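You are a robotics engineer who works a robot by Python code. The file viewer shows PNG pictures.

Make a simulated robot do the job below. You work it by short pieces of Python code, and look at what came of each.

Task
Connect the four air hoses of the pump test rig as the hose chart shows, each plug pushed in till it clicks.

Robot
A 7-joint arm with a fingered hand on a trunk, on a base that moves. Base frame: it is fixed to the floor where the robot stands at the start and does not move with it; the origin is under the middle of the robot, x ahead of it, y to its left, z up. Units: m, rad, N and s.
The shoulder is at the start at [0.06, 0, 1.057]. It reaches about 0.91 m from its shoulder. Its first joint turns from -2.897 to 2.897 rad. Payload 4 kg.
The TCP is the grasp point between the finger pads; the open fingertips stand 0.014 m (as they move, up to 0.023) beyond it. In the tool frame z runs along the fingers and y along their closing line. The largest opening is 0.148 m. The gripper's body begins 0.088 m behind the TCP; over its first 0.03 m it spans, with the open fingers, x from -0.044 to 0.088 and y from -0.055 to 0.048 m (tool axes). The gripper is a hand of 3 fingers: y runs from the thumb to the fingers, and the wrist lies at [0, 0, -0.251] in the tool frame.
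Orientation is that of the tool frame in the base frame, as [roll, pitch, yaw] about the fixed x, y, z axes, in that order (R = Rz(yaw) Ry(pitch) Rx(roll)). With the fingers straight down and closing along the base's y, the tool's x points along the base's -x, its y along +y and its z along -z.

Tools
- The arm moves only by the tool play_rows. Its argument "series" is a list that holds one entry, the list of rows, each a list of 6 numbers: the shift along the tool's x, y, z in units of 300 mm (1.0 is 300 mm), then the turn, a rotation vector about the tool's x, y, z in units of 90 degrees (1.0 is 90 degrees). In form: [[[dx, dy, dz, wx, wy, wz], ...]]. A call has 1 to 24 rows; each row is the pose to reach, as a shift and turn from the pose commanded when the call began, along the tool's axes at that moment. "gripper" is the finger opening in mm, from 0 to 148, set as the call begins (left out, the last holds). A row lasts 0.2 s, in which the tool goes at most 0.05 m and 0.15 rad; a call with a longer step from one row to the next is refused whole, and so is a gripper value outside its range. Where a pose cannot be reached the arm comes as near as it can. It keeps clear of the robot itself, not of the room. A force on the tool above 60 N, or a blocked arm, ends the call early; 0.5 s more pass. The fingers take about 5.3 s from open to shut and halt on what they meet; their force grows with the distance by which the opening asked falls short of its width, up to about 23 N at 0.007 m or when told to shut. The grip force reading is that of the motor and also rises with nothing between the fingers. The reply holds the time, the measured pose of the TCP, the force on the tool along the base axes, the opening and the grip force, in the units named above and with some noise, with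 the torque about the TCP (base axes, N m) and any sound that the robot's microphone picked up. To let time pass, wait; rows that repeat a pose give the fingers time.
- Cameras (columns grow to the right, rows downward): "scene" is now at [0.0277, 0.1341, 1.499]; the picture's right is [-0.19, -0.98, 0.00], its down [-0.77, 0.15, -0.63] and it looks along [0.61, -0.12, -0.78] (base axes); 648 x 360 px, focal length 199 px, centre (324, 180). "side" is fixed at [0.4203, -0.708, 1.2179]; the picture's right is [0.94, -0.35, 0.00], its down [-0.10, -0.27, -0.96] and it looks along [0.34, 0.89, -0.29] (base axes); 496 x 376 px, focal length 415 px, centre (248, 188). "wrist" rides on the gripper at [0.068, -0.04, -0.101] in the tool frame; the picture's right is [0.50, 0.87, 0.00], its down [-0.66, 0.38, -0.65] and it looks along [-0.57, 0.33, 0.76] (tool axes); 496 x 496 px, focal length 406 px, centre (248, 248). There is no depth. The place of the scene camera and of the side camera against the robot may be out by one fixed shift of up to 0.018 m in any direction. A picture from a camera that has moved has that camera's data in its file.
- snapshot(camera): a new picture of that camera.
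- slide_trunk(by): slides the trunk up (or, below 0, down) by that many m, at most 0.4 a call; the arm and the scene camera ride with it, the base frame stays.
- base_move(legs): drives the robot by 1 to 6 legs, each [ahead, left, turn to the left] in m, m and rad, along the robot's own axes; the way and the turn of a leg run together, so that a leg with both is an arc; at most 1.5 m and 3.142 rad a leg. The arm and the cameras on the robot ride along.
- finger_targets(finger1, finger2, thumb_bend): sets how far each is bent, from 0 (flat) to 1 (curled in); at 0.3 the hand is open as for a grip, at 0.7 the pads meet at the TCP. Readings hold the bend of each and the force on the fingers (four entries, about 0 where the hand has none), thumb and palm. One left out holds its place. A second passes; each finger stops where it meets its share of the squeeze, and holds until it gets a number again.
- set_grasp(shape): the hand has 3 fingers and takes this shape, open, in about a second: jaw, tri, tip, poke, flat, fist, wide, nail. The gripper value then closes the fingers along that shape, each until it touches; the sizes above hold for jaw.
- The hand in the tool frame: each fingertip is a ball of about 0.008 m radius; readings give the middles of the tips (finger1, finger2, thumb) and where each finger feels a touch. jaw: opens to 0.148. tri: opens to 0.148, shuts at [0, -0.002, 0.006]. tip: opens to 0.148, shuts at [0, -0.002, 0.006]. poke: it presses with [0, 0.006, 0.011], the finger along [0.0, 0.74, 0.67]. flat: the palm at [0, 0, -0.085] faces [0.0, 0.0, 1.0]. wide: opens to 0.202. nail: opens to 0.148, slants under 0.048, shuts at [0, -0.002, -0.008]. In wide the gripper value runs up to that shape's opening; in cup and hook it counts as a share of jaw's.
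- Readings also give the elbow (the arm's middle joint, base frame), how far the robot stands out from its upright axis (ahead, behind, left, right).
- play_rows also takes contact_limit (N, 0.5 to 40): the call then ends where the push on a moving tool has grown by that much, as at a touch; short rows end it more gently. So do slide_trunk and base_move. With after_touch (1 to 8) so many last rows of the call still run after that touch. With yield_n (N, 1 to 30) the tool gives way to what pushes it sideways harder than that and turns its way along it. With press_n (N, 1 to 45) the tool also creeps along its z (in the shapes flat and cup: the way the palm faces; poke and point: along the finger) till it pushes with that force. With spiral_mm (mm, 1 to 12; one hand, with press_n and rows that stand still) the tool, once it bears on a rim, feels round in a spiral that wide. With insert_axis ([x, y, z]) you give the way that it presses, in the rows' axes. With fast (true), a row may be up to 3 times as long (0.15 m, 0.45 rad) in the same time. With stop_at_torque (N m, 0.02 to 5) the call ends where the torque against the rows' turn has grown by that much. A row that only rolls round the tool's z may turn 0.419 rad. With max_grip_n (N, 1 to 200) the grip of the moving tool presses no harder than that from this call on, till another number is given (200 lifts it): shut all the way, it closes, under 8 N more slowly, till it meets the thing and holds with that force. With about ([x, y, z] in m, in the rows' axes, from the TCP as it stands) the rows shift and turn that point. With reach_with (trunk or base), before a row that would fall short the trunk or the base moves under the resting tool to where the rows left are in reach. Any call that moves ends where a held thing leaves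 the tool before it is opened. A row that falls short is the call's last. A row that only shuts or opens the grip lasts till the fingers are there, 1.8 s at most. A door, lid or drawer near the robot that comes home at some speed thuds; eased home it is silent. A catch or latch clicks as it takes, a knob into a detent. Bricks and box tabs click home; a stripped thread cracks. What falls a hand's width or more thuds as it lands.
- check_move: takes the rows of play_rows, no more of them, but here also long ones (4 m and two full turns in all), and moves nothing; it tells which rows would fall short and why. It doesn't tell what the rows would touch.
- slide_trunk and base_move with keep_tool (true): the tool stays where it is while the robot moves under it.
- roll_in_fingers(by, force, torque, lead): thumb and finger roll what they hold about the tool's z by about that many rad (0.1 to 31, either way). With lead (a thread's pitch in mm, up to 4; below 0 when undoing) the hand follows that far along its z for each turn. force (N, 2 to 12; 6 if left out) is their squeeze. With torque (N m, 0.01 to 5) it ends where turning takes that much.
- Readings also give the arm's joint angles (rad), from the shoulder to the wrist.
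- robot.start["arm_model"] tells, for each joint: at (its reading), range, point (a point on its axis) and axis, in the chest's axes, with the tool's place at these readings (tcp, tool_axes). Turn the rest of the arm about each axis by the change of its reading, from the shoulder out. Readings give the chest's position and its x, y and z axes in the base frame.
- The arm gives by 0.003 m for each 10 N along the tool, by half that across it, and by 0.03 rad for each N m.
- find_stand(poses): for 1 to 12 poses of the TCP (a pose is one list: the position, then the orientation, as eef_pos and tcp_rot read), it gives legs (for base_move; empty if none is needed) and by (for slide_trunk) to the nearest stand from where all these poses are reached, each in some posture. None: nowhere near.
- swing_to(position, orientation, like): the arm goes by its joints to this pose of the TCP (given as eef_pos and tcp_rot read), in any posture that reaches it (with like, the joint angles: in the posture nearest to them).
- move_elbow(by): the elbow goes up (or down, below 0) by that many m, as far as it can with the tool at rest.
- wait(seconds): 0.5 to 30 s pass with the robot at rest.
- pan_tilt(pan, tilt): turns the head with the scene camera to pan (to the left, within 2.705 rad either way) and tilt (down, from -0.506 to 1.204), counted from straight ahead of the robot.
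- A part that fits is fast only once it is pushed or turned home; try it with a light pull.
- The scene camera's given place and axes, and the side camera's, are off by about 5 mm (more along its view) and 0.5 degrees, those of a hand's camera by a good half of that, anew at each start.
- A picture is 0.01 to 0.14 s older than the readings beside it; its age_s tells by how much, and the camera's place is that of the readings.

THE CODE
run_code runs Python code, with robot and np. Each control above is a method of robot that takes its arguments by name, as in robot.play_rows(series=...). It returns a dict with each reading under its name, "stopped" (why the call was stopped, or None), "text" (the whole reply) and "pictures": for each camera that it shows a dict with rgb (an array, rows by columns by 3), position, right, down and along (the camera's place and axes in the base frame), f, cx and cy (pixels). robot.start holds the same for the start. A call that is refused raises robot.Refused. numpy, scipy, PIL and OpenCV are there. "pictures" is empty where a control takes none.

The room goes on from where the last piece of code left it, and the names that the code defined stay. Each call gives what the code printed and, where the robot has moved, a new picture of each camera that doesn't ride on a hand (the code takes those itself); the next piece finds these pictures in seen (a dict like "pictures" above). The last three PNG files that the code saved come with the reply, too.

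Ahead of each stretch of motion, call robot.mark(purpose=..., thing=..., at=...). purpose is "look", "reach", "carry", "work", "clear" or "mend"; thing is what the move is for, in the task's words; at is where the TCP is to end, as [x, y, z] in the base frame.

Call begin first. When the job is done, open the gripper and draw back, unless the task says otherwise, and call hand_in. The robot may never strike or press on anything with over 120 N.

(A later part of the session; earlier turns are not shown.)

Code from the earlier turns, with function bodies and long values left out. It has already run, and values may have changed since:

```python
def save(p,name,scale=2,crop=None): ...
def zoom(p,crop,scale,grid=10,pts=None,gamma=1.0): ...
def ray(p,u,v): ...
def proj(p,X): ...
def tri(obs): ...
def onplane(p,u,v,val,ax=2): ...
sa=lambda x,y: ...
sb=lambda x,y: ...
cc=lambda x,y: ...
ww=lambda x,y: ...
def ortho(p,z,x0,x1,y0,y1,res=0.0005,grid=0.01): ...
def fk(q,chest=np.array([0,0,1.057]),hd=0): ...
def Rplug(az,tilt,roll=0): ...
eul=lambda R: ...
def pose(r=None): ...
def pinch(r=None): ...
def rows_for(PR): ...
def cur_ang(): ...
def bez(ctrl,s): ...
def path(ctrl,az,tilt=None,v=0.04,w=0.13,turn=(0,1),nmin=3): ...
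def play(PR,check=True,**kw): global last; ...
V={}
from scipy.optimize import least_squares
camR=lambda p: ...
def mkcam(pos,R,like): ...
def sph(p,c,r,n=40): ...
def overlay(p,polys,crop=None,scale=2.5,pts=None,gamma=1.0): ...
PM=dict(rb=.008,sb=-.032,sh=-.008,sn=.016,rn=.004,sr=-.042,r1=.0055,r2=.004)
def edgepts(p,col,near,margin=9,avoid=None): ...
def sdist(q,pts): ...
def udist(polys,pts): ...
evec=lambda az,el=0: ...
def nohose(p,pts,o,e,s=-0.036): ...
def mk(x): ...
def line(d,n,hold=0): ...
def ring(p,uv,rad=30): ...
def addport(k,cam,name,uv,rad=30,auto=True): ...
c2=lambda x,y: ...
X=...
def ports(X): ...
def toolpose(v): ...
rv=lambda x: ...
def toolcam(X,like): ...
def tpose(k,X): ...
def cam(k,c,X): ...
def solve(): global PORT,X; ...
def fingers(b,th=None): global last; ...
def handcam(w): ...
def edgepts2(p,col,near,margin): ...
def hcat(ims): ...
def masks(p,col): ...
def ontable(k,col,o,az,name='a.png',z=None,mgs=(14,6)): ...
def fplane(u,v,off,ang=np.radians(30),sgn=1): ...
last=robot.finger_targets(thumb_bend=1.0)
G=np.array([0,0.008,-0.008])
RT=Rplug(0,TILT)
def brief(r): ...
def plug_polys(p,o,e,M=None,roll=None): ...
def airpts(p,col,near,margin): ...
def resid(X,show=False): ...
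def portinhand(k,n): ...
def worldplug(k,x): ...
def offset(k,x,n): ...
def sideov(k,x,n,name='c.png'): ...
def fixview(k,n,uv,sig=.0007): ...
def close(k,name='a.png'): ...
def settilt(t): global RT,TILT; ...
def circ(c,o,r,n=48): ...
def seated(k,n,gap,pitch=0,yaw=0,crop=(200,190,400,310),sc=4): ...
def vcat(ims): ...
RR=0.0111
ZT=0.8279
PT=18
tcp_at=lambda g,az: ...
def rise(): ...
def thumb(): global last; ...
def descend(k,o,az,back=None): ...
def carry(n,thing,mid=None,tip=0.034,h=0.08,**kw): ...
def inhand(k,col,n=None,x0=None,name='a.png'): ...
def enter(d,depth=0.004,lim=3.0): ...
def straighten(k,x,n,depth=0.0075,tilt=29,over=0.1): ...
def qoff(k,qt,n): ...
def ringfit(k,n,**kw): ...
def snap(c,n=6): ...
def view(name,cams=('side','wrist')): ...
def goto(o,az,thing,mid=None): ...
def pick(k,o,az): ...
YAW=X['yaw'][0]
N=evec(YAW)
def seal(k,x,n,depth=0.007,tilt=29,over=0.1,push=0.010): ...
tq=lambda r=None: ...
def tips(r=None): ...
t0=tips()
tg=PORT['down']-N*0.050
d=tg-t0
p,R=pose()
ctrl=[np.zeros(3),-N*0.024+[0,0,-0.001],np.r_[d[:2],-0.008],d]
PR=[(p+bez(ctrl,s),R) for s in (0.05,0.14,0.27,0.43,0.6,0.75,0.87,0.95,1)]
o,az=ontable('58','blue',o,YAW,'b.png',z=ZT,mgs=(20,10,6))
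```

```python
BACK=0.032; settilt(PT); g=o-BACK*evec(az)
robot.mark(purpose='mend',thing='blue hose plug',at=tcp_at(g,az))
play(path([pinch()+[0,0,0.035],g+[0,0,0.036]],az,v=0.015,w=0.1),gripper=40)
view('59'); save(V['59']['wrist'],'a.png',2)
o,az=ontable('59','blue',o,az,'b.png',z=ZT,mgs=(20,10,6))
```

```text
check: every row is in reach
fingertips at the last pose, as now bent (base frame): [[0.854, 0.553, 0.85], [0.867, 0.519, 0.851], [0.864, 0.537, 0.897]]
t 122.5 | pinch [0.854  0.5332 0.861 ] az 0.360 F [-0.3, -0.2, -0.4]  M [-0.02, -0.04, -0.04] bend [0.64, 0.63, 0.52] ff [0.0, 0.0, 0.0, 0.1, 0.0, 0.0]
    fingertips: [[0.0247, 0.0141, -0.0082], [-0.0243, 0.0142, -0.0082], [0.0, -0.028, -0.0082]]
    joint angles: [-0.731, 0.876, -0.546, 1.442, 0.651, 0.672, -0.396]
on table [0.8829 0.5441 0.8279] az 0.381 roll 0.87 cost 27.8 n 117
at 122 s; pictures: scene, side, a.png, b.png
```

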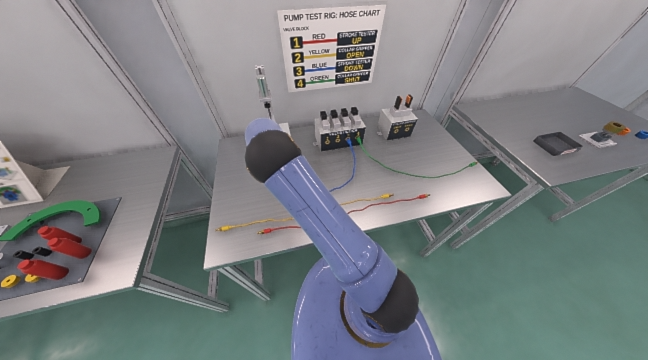

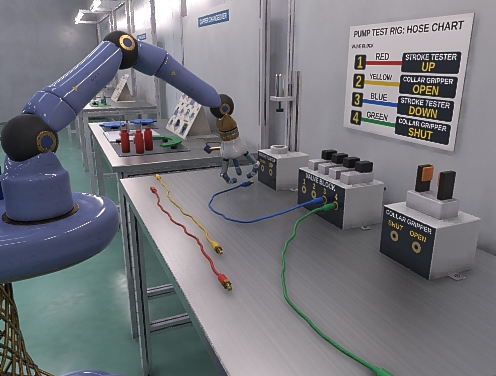

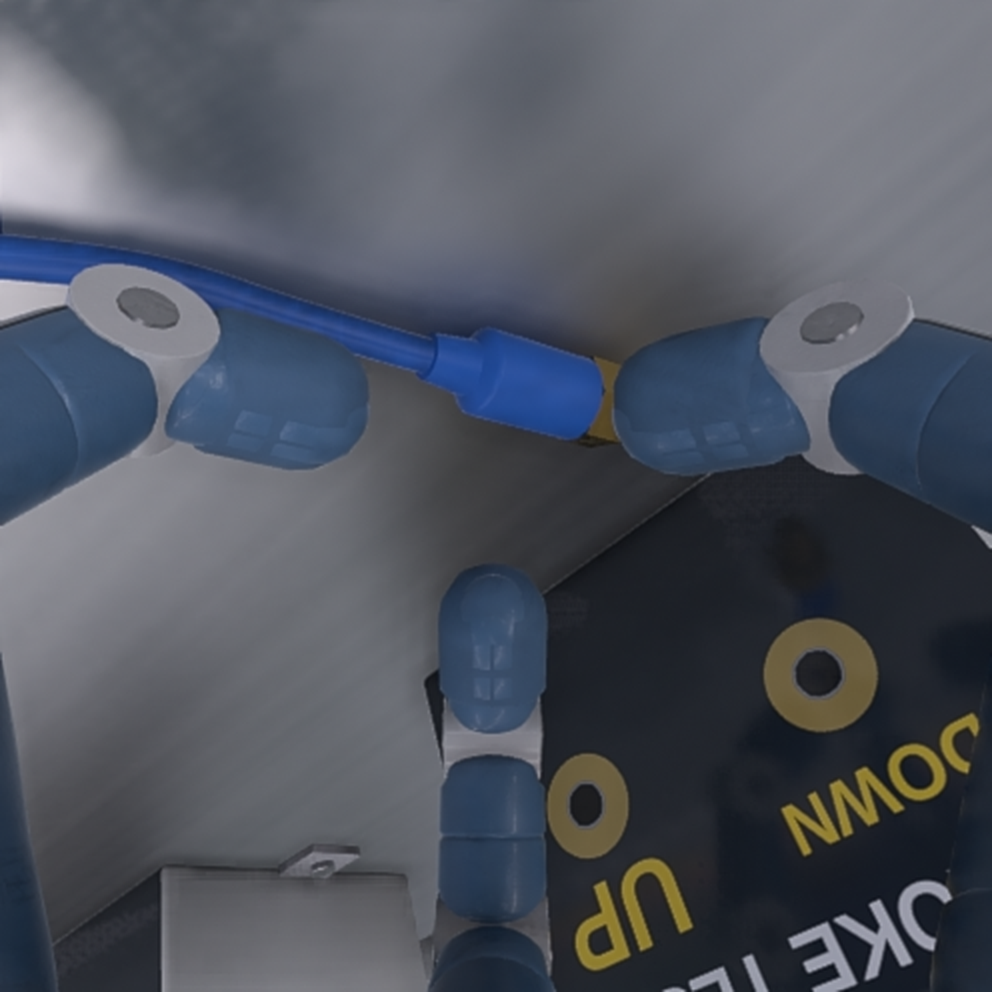

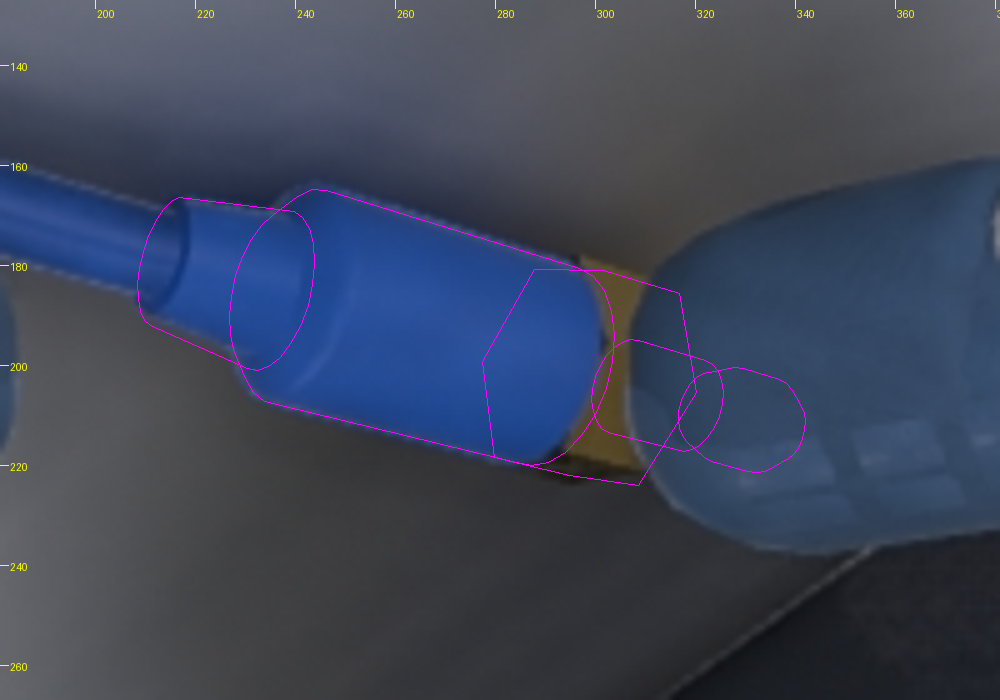

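```python
ok=pick('59',o,az); print(ok,tips())
view('60'); save(V['60']['wrist'],'a.png',2); zoom(V['60']['wrist'],(170,170,410,340),5.5,gamma=.6).save('b.png')
```

```text
t 126.9 | pinch [0.8546 0.5318 0.828 ] az 0.377 F [0.3, -0.1, -0.6]  M [-0.03, -0.03, 0.02] bend [0.64, 0.63, 1.0] ff [0.0, 0.0, 0.0, 0.1, 0.0, 0.1]
    fingertips: [[0.0247, 0.0141, -0.0082], [-0.0243, 0.0142, -0.0082], [-0.0007, 0.0276, -0.0375]]
    joint angles: [-0.696, 0.918, -0.492, 1.457, 0.672, 0.602, -0.445]
    a touch in row 12; it went on from row 14
t 128.2 | pinch [0.855 0.533 0.828] az 0.377 F [1.1, 0.0, 0.9] [0.02, 0.53, 2.47] M [0.01, 0.0, -0.01] bend [0.72, 0.73, 1.0] ff [6.3, 6.4, 0.1, 0.0, 0.0, 0.1]
    fingertips: [[0.0136, 0.005, -0.0098], [-0.0133, 0.0057, -0.0118], [-0.0007, 0.0276, -0.0375]]
    touch: [[0.0069, 0.0064, -0.007], [-0.0076, 0.006, -0.0067], -]
    joint angles: [-0.698, 0.92, -0.494, 1.454, 0.672, 0.604, -0.443]
grip 6.4 0.0241
True [0.8518 0.5319 0.8298]
at 128 s; pictures: scene, side, a.png, b.png
```

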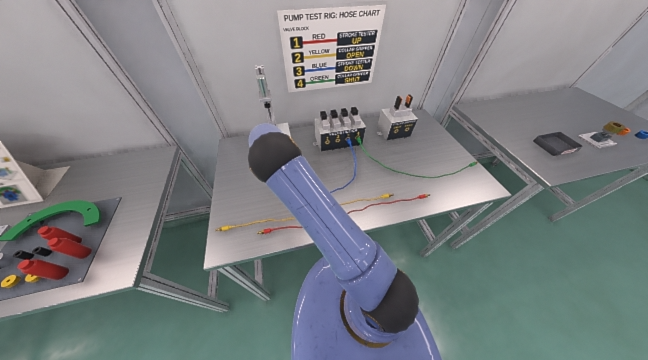

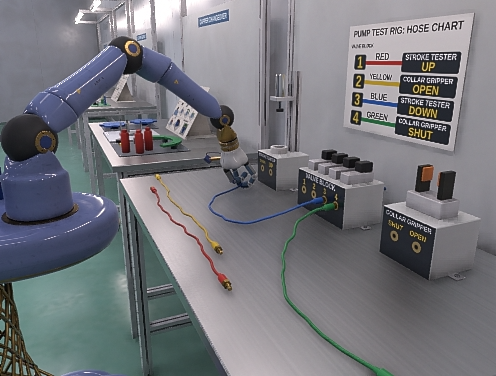

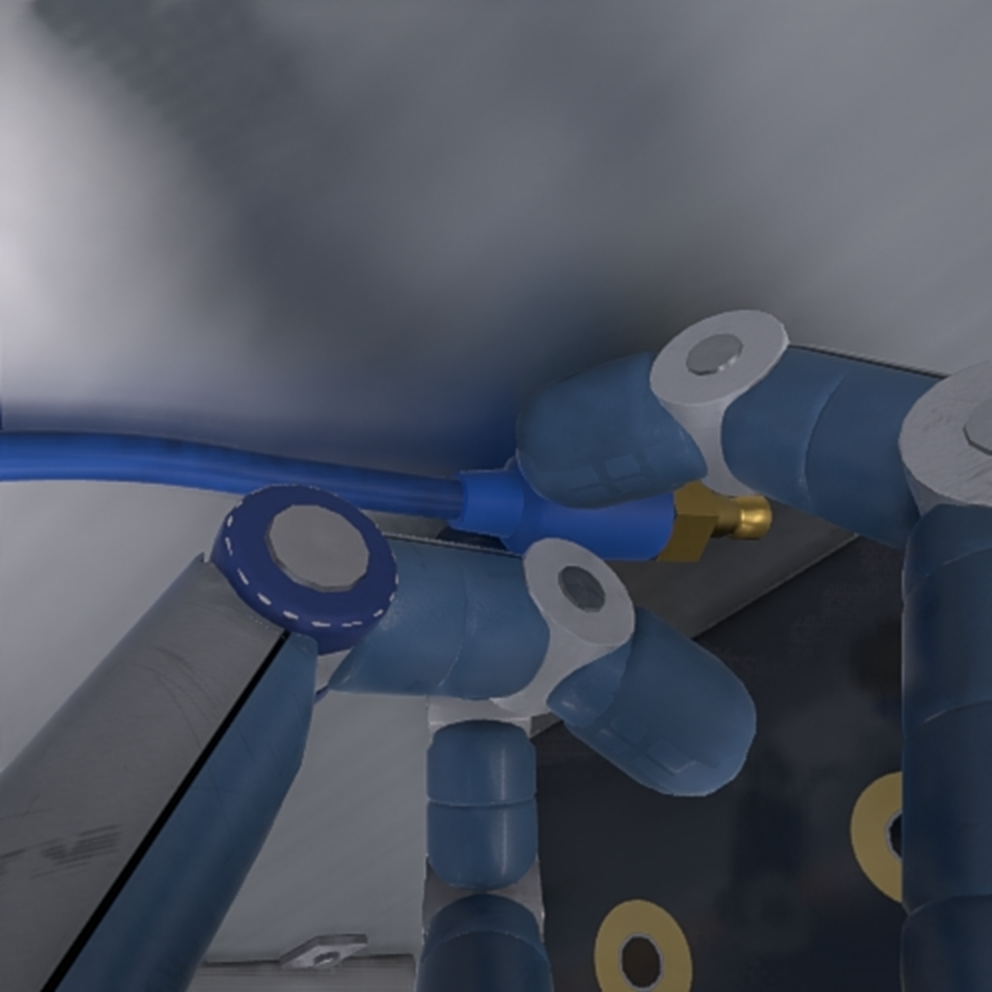

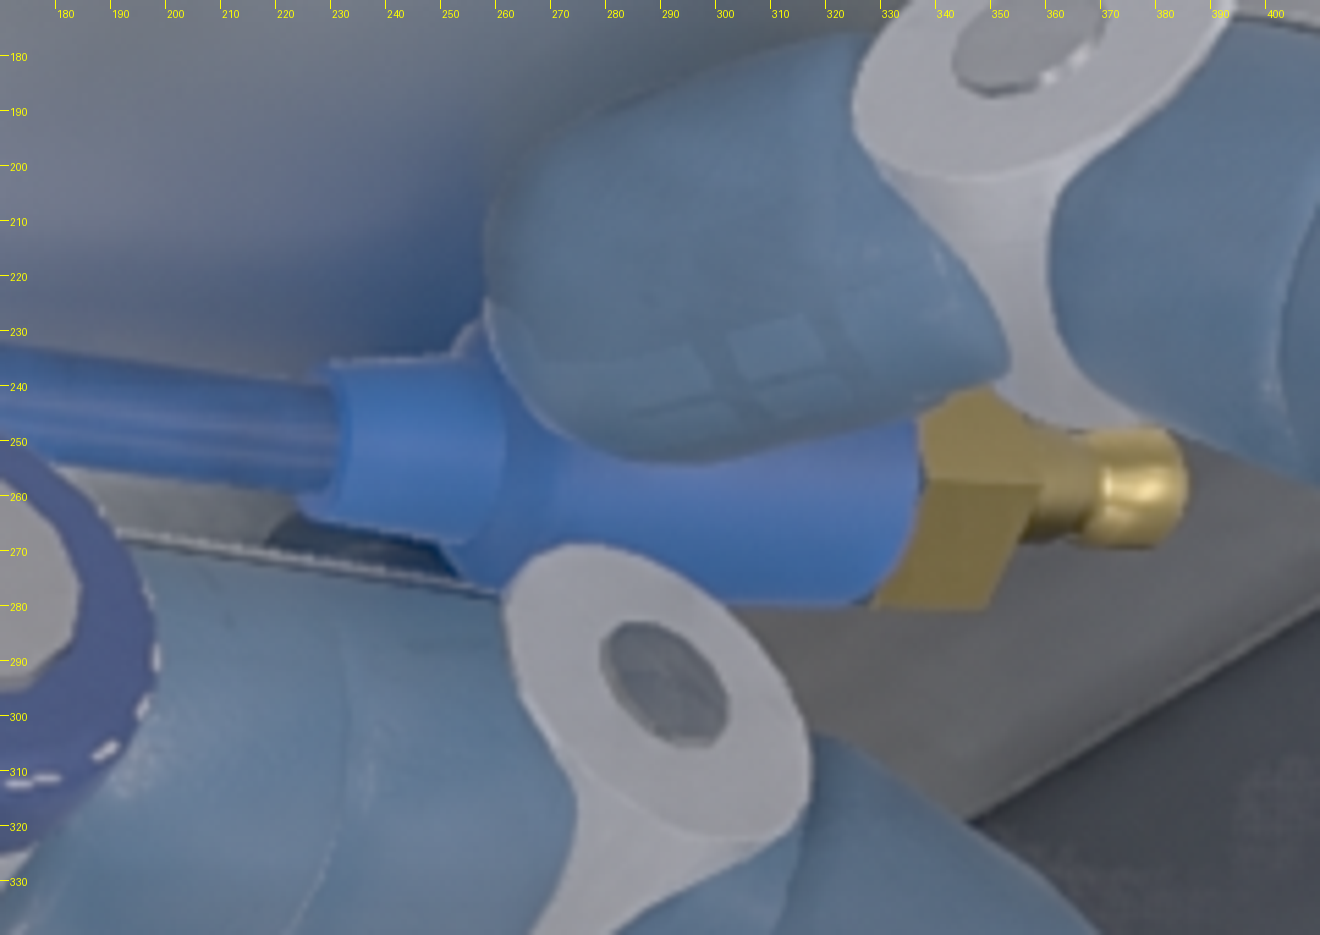

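```python
o2,az2=ontable('60','blue',o,az,'b.png',z=ZT,mgs=(20,10,6))
p,R=tpose('60',X); e=evec(az2); l=np.array([-e[1],e[0],0])
print('moved',(o2-o)@e,(o2-o)@l)
for t in list(last['fingertips'][:2])+list(last['touch'][:2]):
    q=p+R@np.array(t)-o2; print(np.round([q@e*1000,q@l*1000,q[2]*1000],1))
x=inhand('60','blue',None,x0=[0.028,0,-0.001,0,0.0,0.03])
```

```text
on table [0.877  0.5472 0.8279] az 0.532 roll 0.75 cost 60.1 n 166
moved -0.0035076949153885506 0.005671539833856266
[-28.   13.1   1.8]
[-32.1 -13.5   4. ]
[-26.8   6.1  -0.4]
[-29.4  -8.2  -0.8]
in hand: shoulder [ 0.0255  0.0052 -0.0005] yaw,pitch,roll [ 0.1739  0.005  -0.2946] tips mid [-0.0034  0.0001  0.0018] tip [ 0.0423  0.0082 -0.0004] cost 64.5 n 169
at 128 s; pictures: b.png, a.png
```

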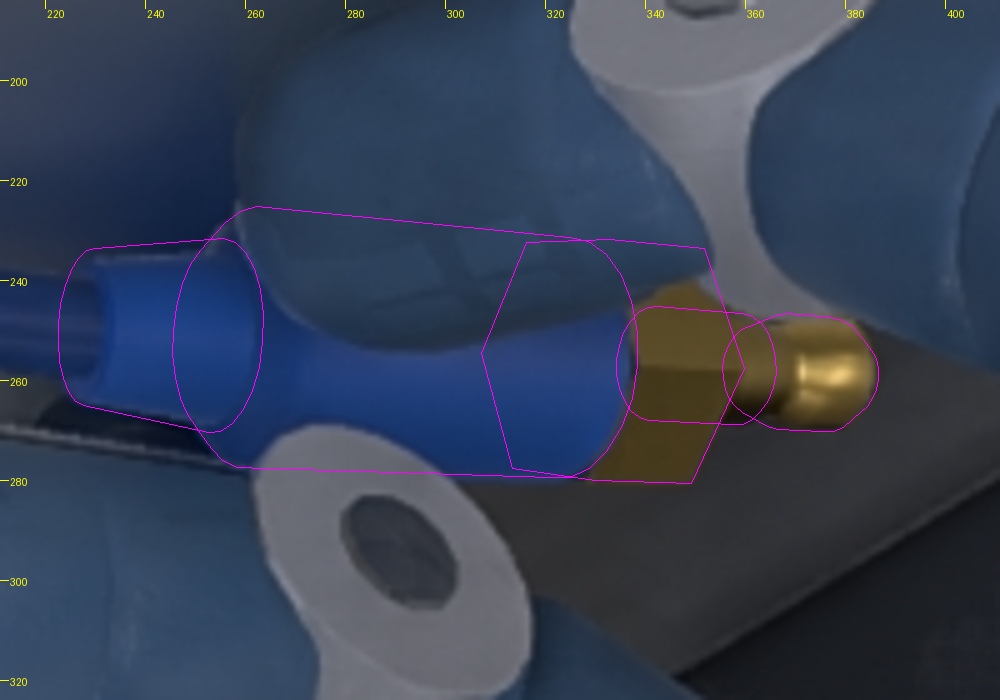

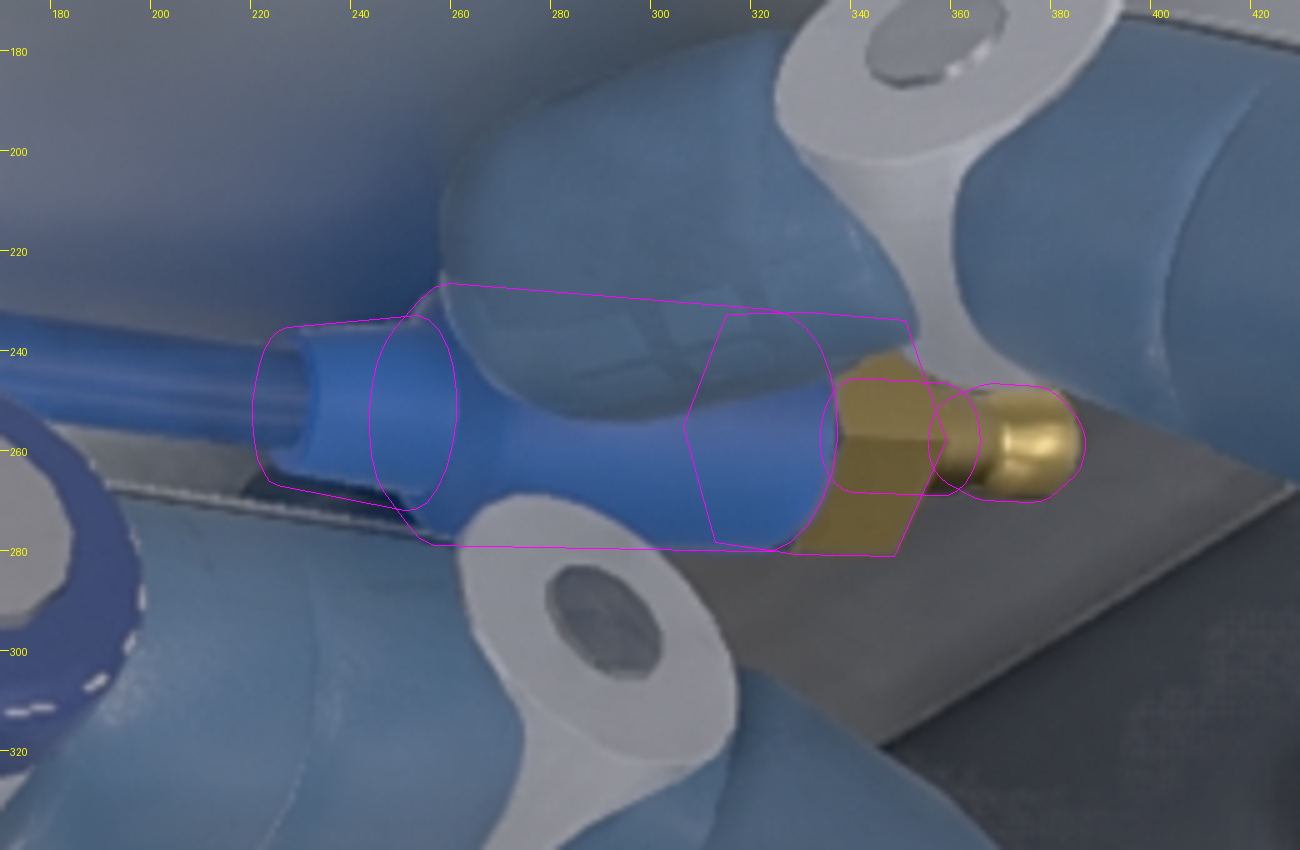

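```python
fingers(1.0); print(tips())
view('61'); x=inhand('61','blue',None,x0=x)
```

```text
t 129.1 | pinch [0.8542 0.5324 0.8316] az 0.376 F [0.0, -0.6, 8.6] [-0.29, -0.06, 6.8] M [0.04, -0.01, 0.01] bend [0.72, 0.72, 1.0] ff [10.0, 8.4, 0.0, 0.0, 0.1, 0.0]
    fingertips: [[0.0122, 0.0046, -0.0069], [-0.0145, 0.0037, -0.0094], [-0.0006, 0.0278, -0.0389]]
    touch: [[0.0087, 0.0029, -0.0048], [-0.0082, 0.0047, -0.0051], -]
    joint angles: [-0.7, 0.913, -0.494, 1.459, 0.672, 0.6, -0.445]
grip 9.4 0.0271
[0.8511 0.53   0.8305]
in hand: shoulder [ 0.0262  0.0048 -0.0039] yaw,pitch,roll [ 0.1946  0.0119 -0.2678] tips mid [-0.0037 -0.0011 -0.001 ] tip [ 0.0429  0.0081 -0.0037] cost 69.4 n 148
at 129 s; pictures: scene, side, a.png
```

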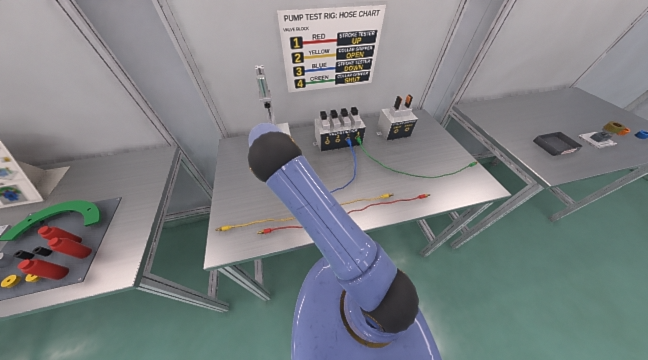

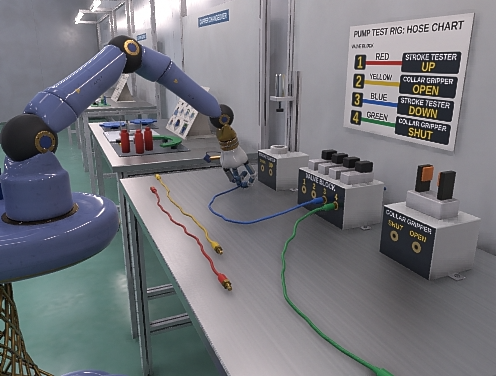

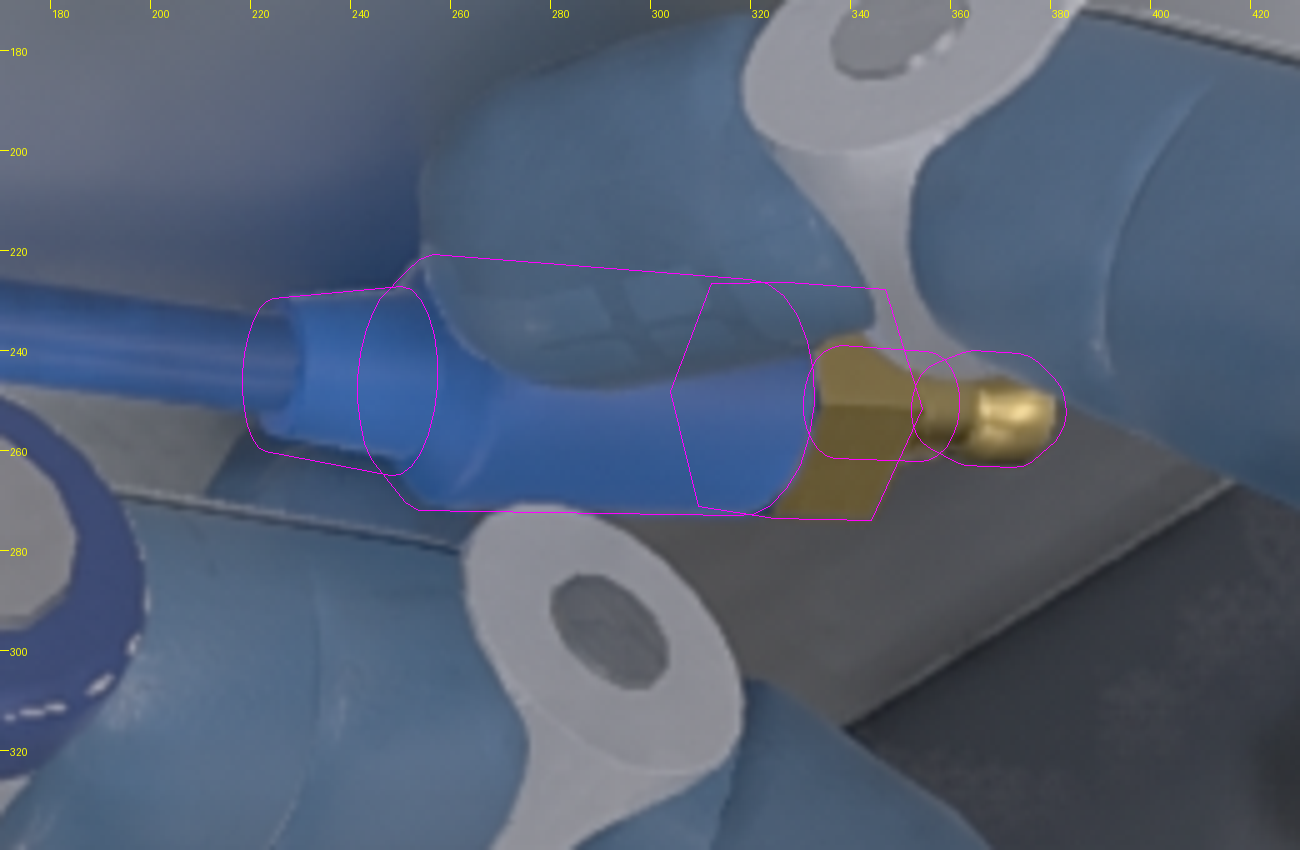

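```python
azh=YAW-0.15; tip=x[:3]+PM['sn']*evec(x[3],x[4]); Q=rv([0,0,azh])
tgt=PORT['down']-N*0.016-Q@tip
robot.mark(purpose='carry',thing='blue hose plug to STROKE TESTER DOWN',at=tcp_at(tgt,azh))
PR=path([pinch()+[0,0,0.03],tgt-N*0.015],azh,v=0.013,w=0.07,turn=(0.08,0.95)); play(PR+[PR[-1]])
view('62'); x=inhand('62','blue','down',x0=x); d=offset('62',x,'down'); sideov('62',x,'down')
```

```text
check: every row is in reach
fingertips at the last pose, as now bent (base frame): [[0.854, 0.551, 0.873], [0.851, 0.525, 0.875], [0.866, 0.538, 0.911]]
t 131.6 | pinch [0.8576 0.5391 0.8737] az -0.082 F [0.3, 0.8, 0.5]  M [0.02, -0.01, 0.0] bend [0.72, 0.72, 1.0] ff [6.0, 5.9, 0.0, 0.0, 0.0, 0.0]
    fingertips: [[0.0126, 0.0046, -0.0062], [-0.0138, 0.0051, -0.0078], [-0.0005, 0.0284, -0.0407]]
    touch: [[0.007, 0.0052, -0.0025], [-0.0078, 0.0053, -0.003], -]
    joint angles: [-0.895, 0.958, -0.754, 1.358, 0.627, 0.784, 0.164]
ring 62 [441.9015 265.7254] shift [0.0005 0.0006 0.0004] R 0.01110 n 15 cost 1.7
in hand: shoulder [ 0.0286  0.0059 -0.0048] yaw,pitch,roll [ 0.2066  0.0607 -0.0701] tips mid [-0.0027 -0.0006 -0.0019] tip [ 0.0452  0.0094 -0.0038] cost 82.5 n 188
port - tip (ahead,left,up) [ 0.0275 -0.0012  0.0042] plug yaw,pitch [0.058 0.059]
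at 132 s; pictures: scene, side, a.png, c.png
```

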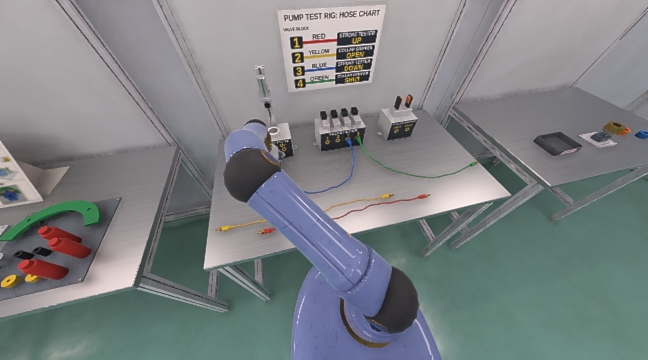

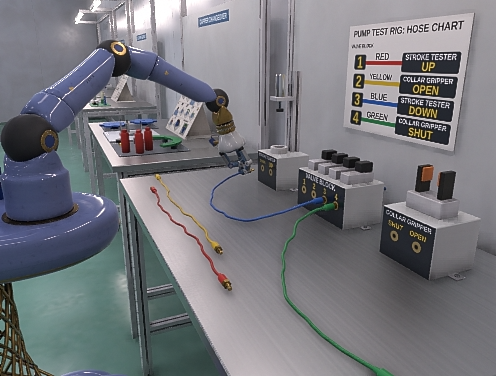

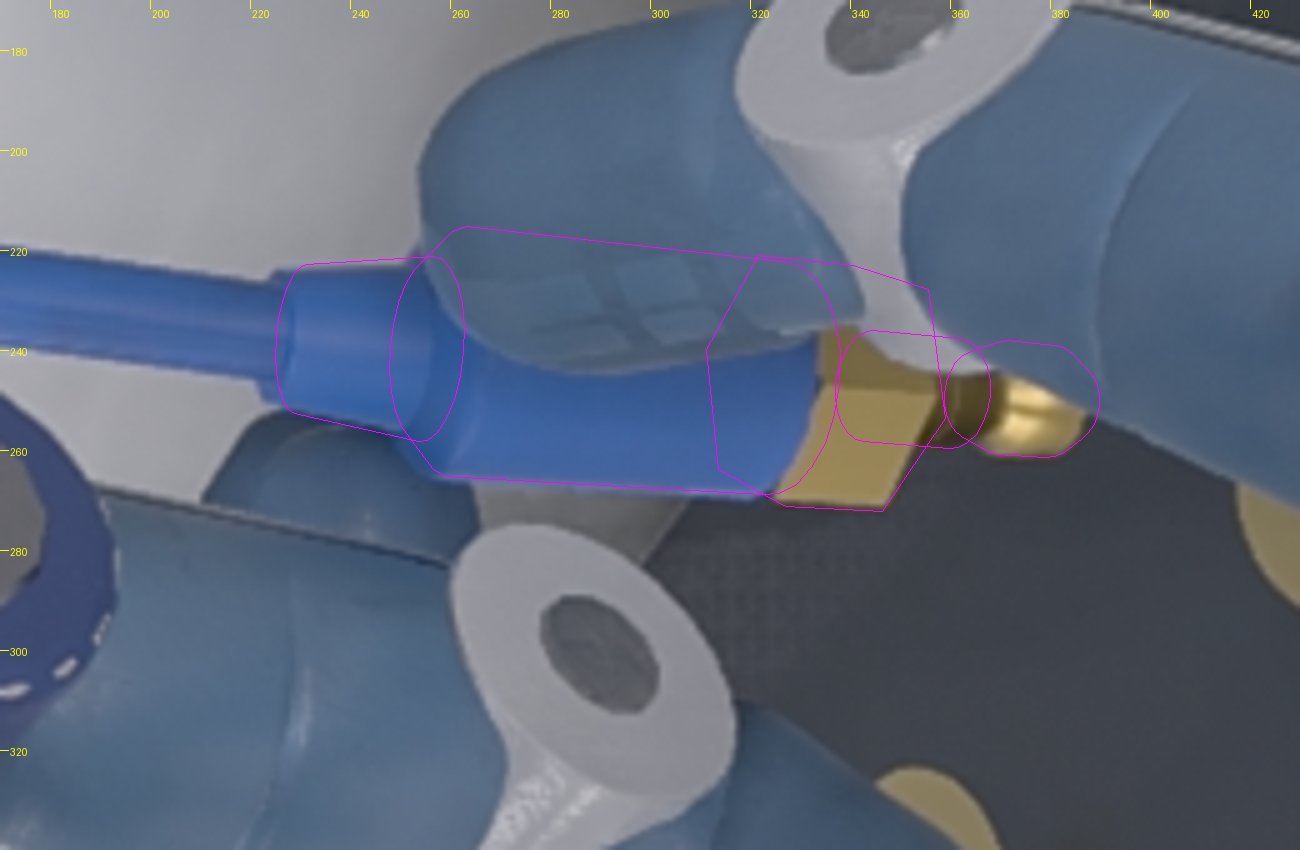

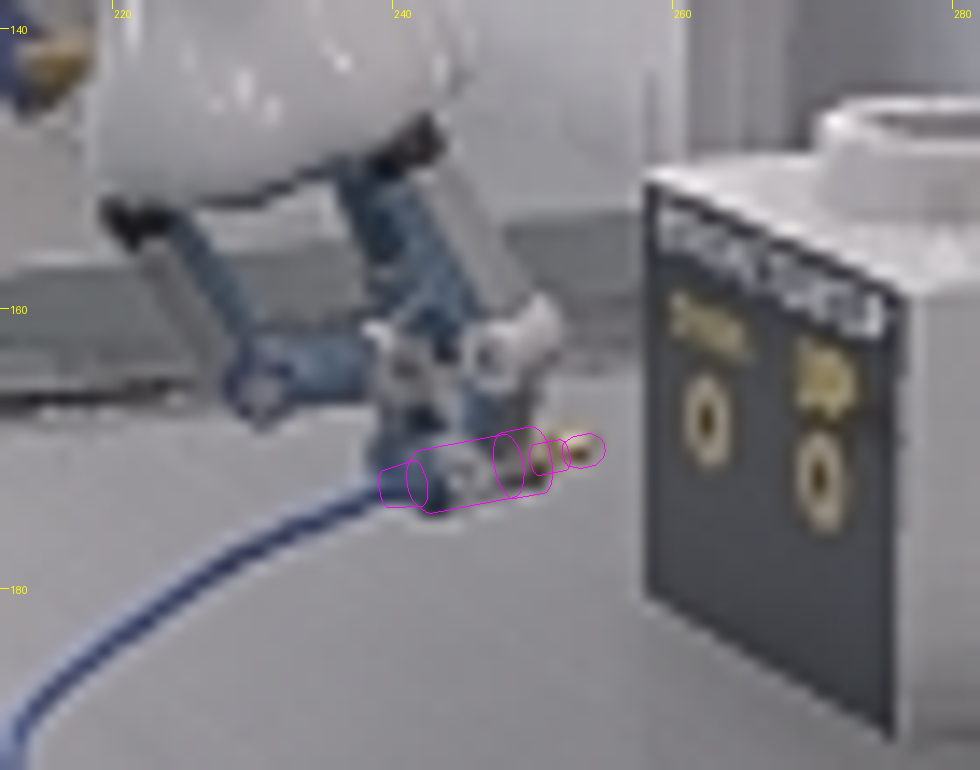

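```python
w=snap('wrist',16); V['62']['wrist']['rgb']=w['rgb']
zoom(w,(300,220,410,290),12,gamma=.6).save('a.png'); zoom(w,(200,205,310,285),12,gamma=.6).save('b.png')
```

```text
at 132 s; pictures: a.png, b.png
```

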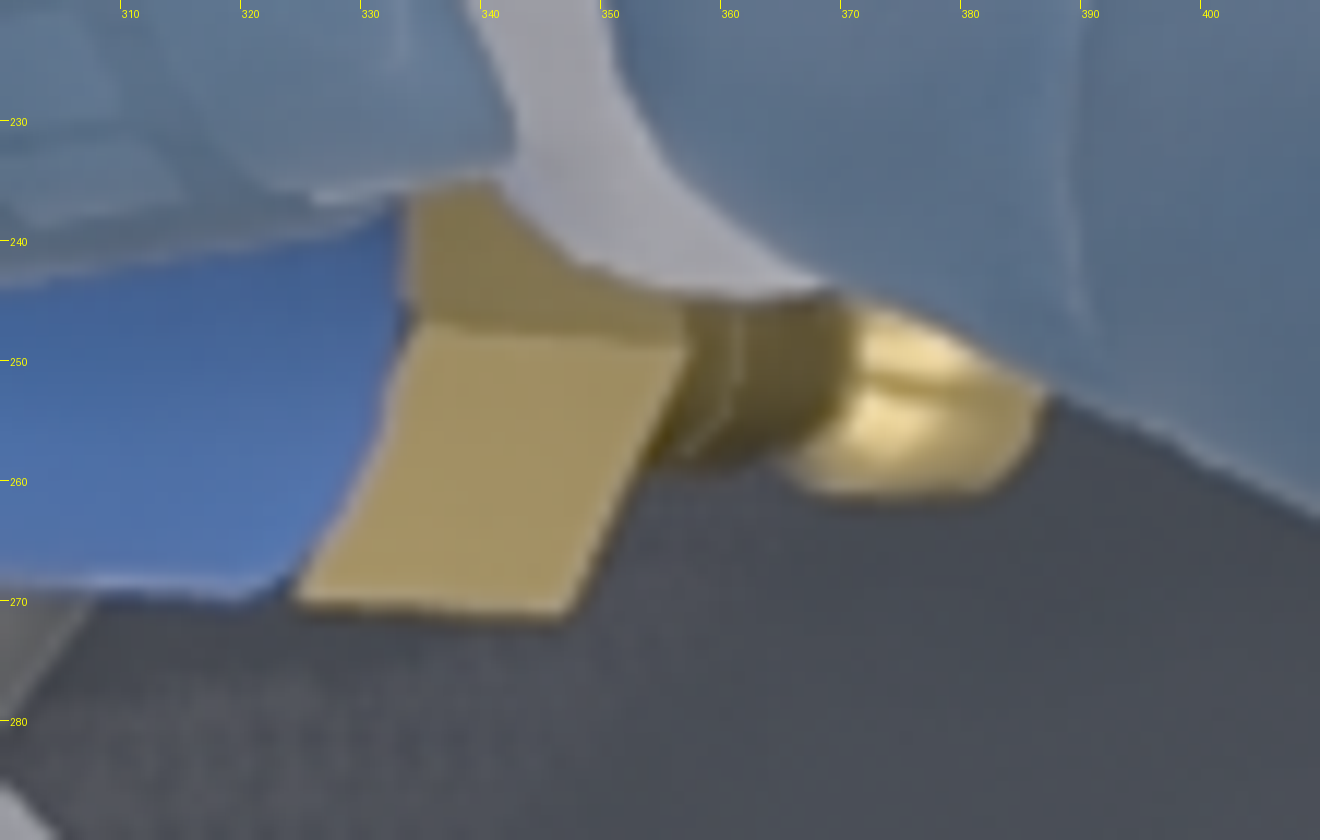

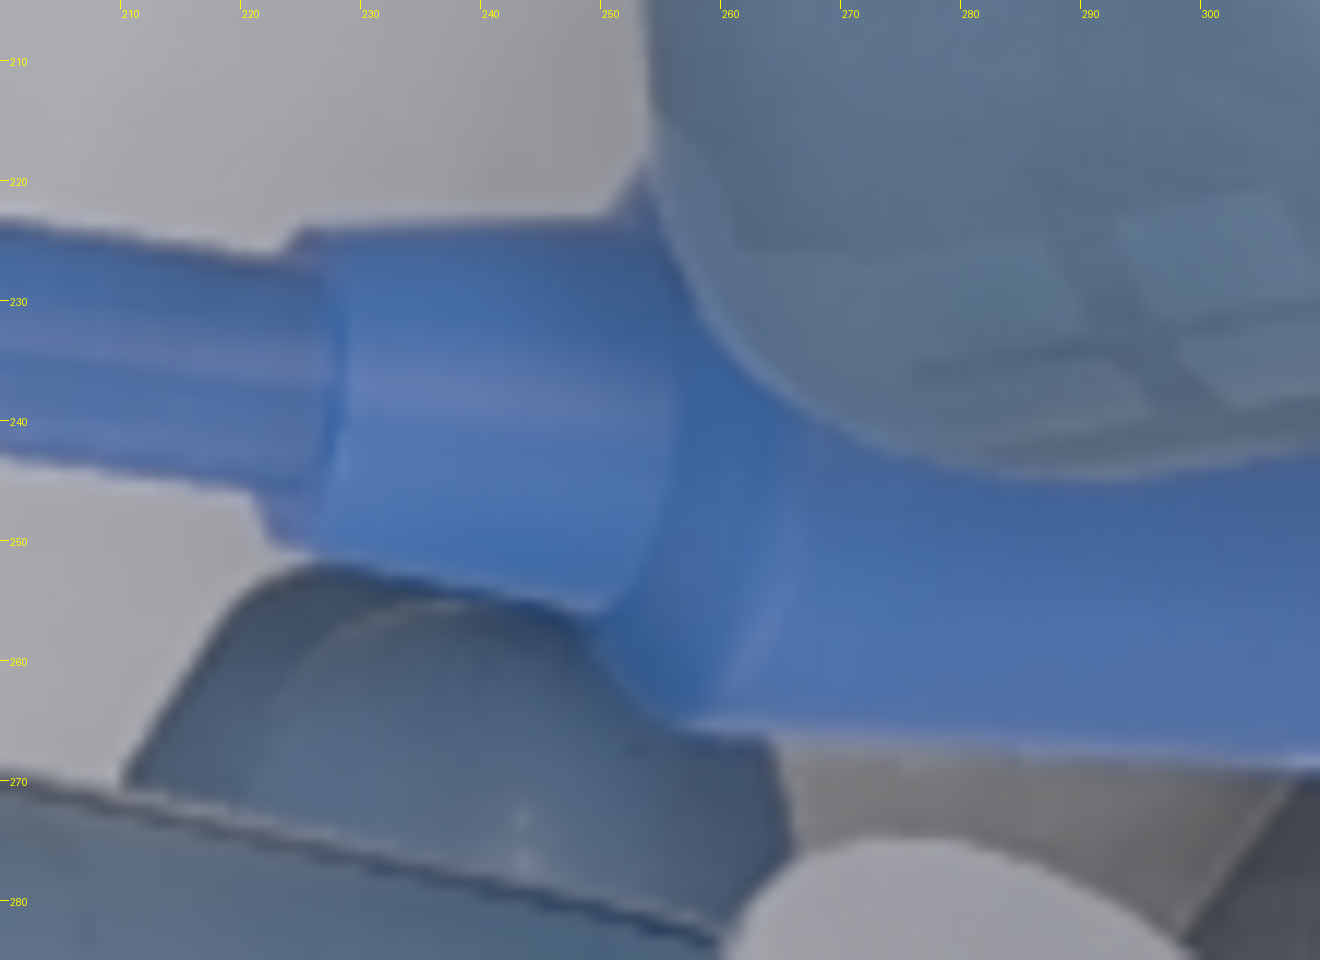

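```python
def hexv(o,e,roll,s):
    a=np.cross(e,[0,0,1.]);a/=np.linalg.norm(a);b=np.cross(e,a); t=np.arange(6)*np.pi/3+roll
    return o+s*e+PM['rb']*1.12*(np.outer(np.cos(t),a)+np.outer(np.sin(t),b))
def manual(k,x,sil,front=(),back=(),name='a.png',crop=(190,190,420,310)):
    v=V[k]; c=handcam(v['wrist']); mid=((np.array(v['r']['fingertips'])[:2]-G)@RT.T).mean(0); sil=np.array(sil,float)
    def f(x):
        o,e=x[:3],evec(x[3],x[4]); q=o+e*(mid[0]-o[0])/e[0]; r=[udist(plug_polys(c,o,e,PM,x[5]),sil)/.7,[(q[1]-mid[1])/.0007]]
        for L,s in ((front,0),(back,PM['sh'])):
            uv=proj(c,hexv(o,e,x[5],s))
            for a in L: dd=uv-a; r.append(dd[np.argmin((dd**2).sum(1))]/.7)
        return np.concatenate(r)
    s=least_squares(f,x,x_scale=[.001]*3+[.02,.02,.2]); x=s.x; o,e=x[:3],evec(x[3],x[4])
    C=np.linalg.inv(s.jac.T@s.jac); print('x',x,'sd',np.sqrt(np.diag(C)),'tip',o+PM['sn']*e,'cost %.1f'%s.cost,'mid',mid)
    overlay(c,plug_polys(c,o,e,PM,x[5]),crop,5.5,gamma=.7).save(name); return x
x=manual('62',x,[(260,266),(280,267.3),(300,268.6),(319,270),(369,261),(375,261.6),(381,261.2),(385,258),(387.3,253.5),(226,224),(238,223.4),(249,223),(223,250.5),(221.3,247),(235,253.2),(248,256)],[(347.3,271.7),(357.6,248.8)],[(324.5,270),(334.8,247)])
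V['62']['side']['rgb']=snap('side',20)['rgb']
d=offset('62',x,'down'); sideov('62',x,'down')
c=cam('62','side',X); uv=proj(c,PORT['down']); ow,ew=worldplug('62',x); print(uv,proj(c,ow+0.013*ew)); zoom(c,(240,155,276,178),34,grid=2,gamma=.7).save('b.png')
```

```text
x [ 0.0278  0.0054 -0.0049  0.2229  0.0816 -0.2565] sd [0.0003 0.0003 0.0002 0.0087 0.0076 0.0193] tip [ 0.0444  0.0091 -0.0036] cost 19.6 mid [-0.0027 -0.0006 -0.0019]
port - tip (ahead,left,up) [ 0.0283 -0.0011  0.0039] plug yaw,pitch [0.075 0.08 ]
[262.3607 168.0596] [253.5707 170.1897]
at 132 s; pictures: a.png, c.png, b.png
```

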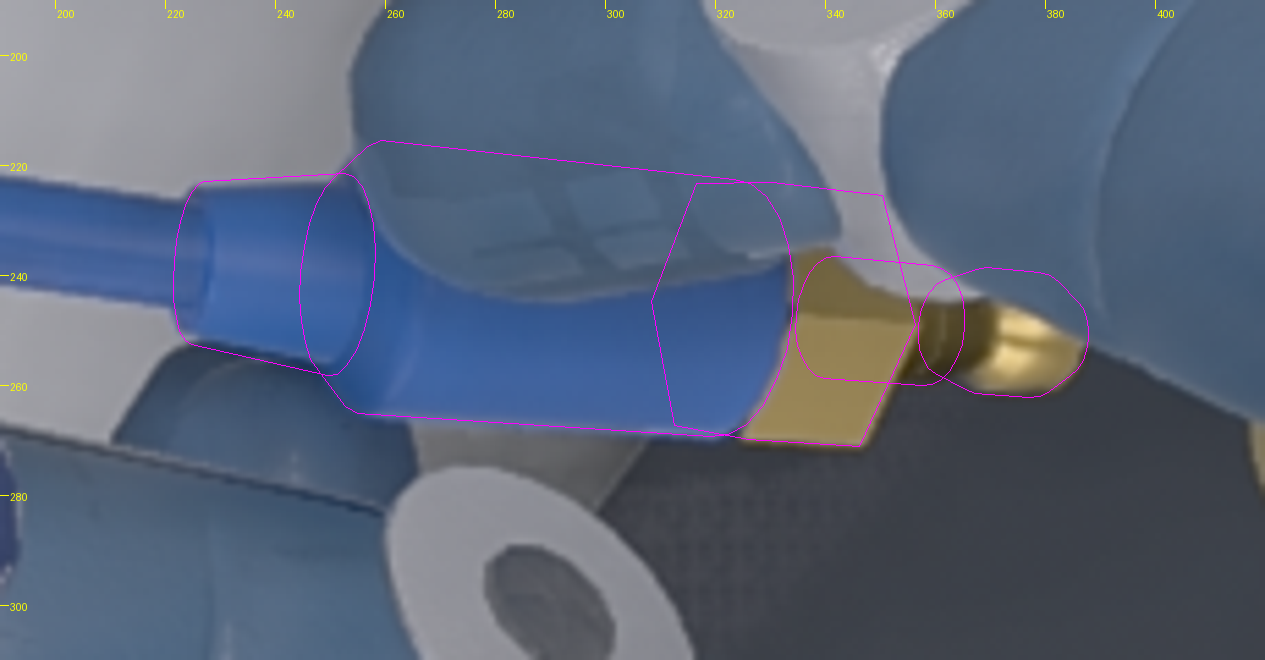

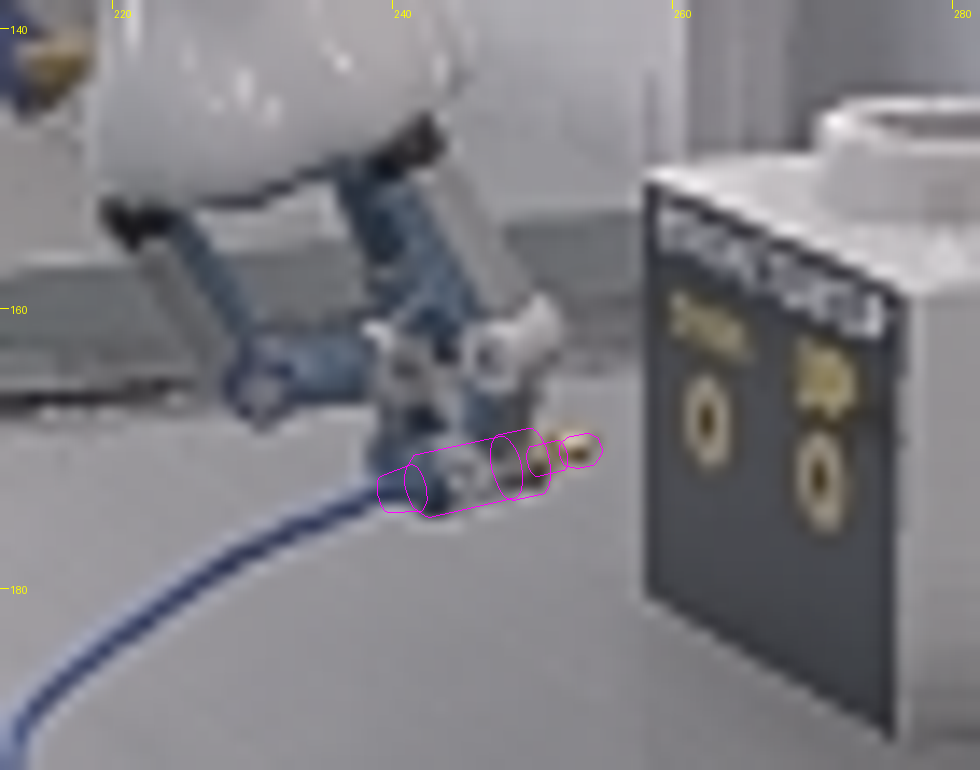

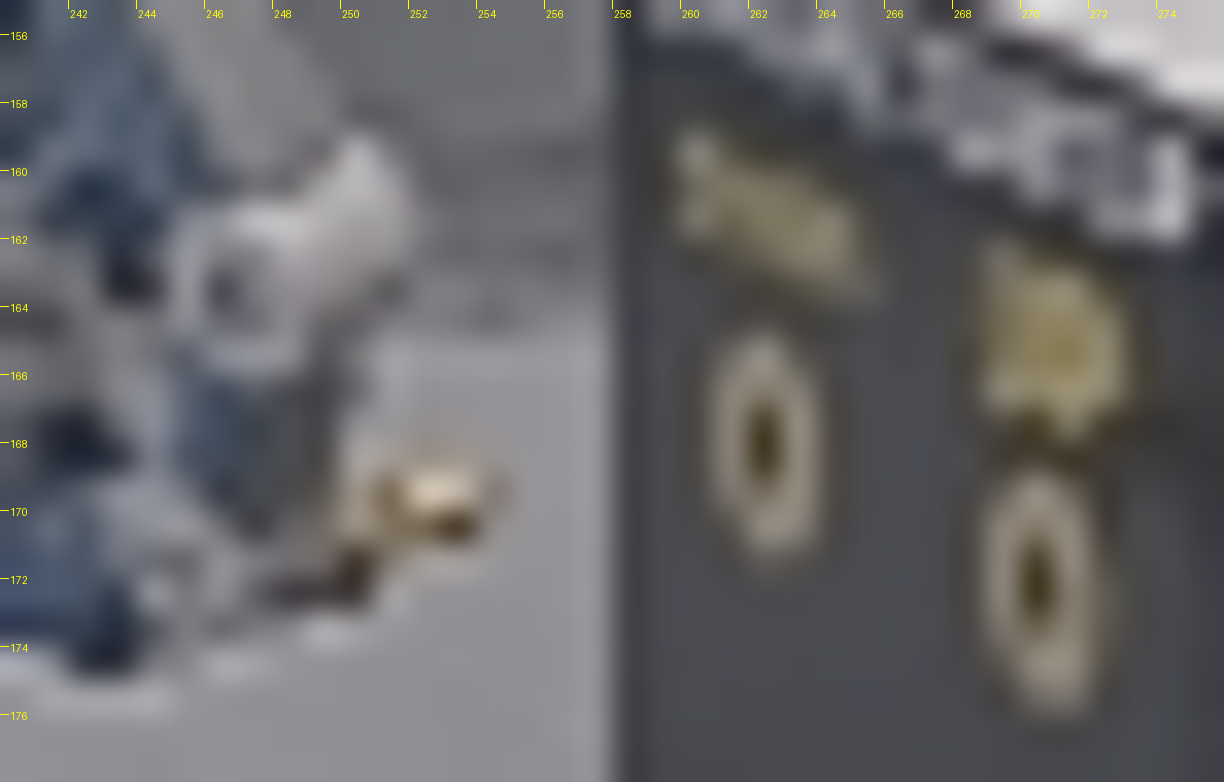

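```python
robot.mark(purpose='work',thing='blue hose plug into STROKE TESTER DOWN',at=tcp_at(PORT['down']-N*0.028,YAW))
d[2]=0.0036; enter(d,0.0045)
close('63'); ringfit('63','down'); d=offset('63',x,'down'); sideov('63',x,'down')
c=cam('63','wrist',X); overlay(c,plug_polys(c,*worldplug('63',x),PM,x[5])+[circ(c,PORT['down'],RR),circ(c,PORT['down'],0.0044)],(210,190,430,310),6,gamma=.6).save('b.png')
```

```text
t 134.0 | pinch [0.8902 0.5397 0.878 ] az -0.082 F [0.0, 1.0, -0.7]  M [0.03, 0.0, 0.0] bend [0.72, 0.72, 1.0] ff [6.0, 5.9, 0.0, 0.0, 0.1, 0.0]
    fingertips: [[0.0126, 0.0046, -0.0062], [-0.0138, 0.0051, -0.0078], [0.0006, 0.0267, -0.0406]]
    touch: [[0.007, 0.0053, -0.0037], [-0.0078, 0.0046, -0.0032], -]
    joint angles: [-0.815, 1.03, -0.745, 1.182, 0.618, 0.867, 0.19]
ring 63 [376.2447 248.3961] shift [-0.0003 -0.0005  0.0003] R 0.01110 n 28 cost 2.6
port - tip (ahead,left,up) [-0.0035  0.0009 -0.0003] plug yaw,pitch [0.075 0.079]
at 134 s; pictures: scene, side, a.png, c.png, b.png
```

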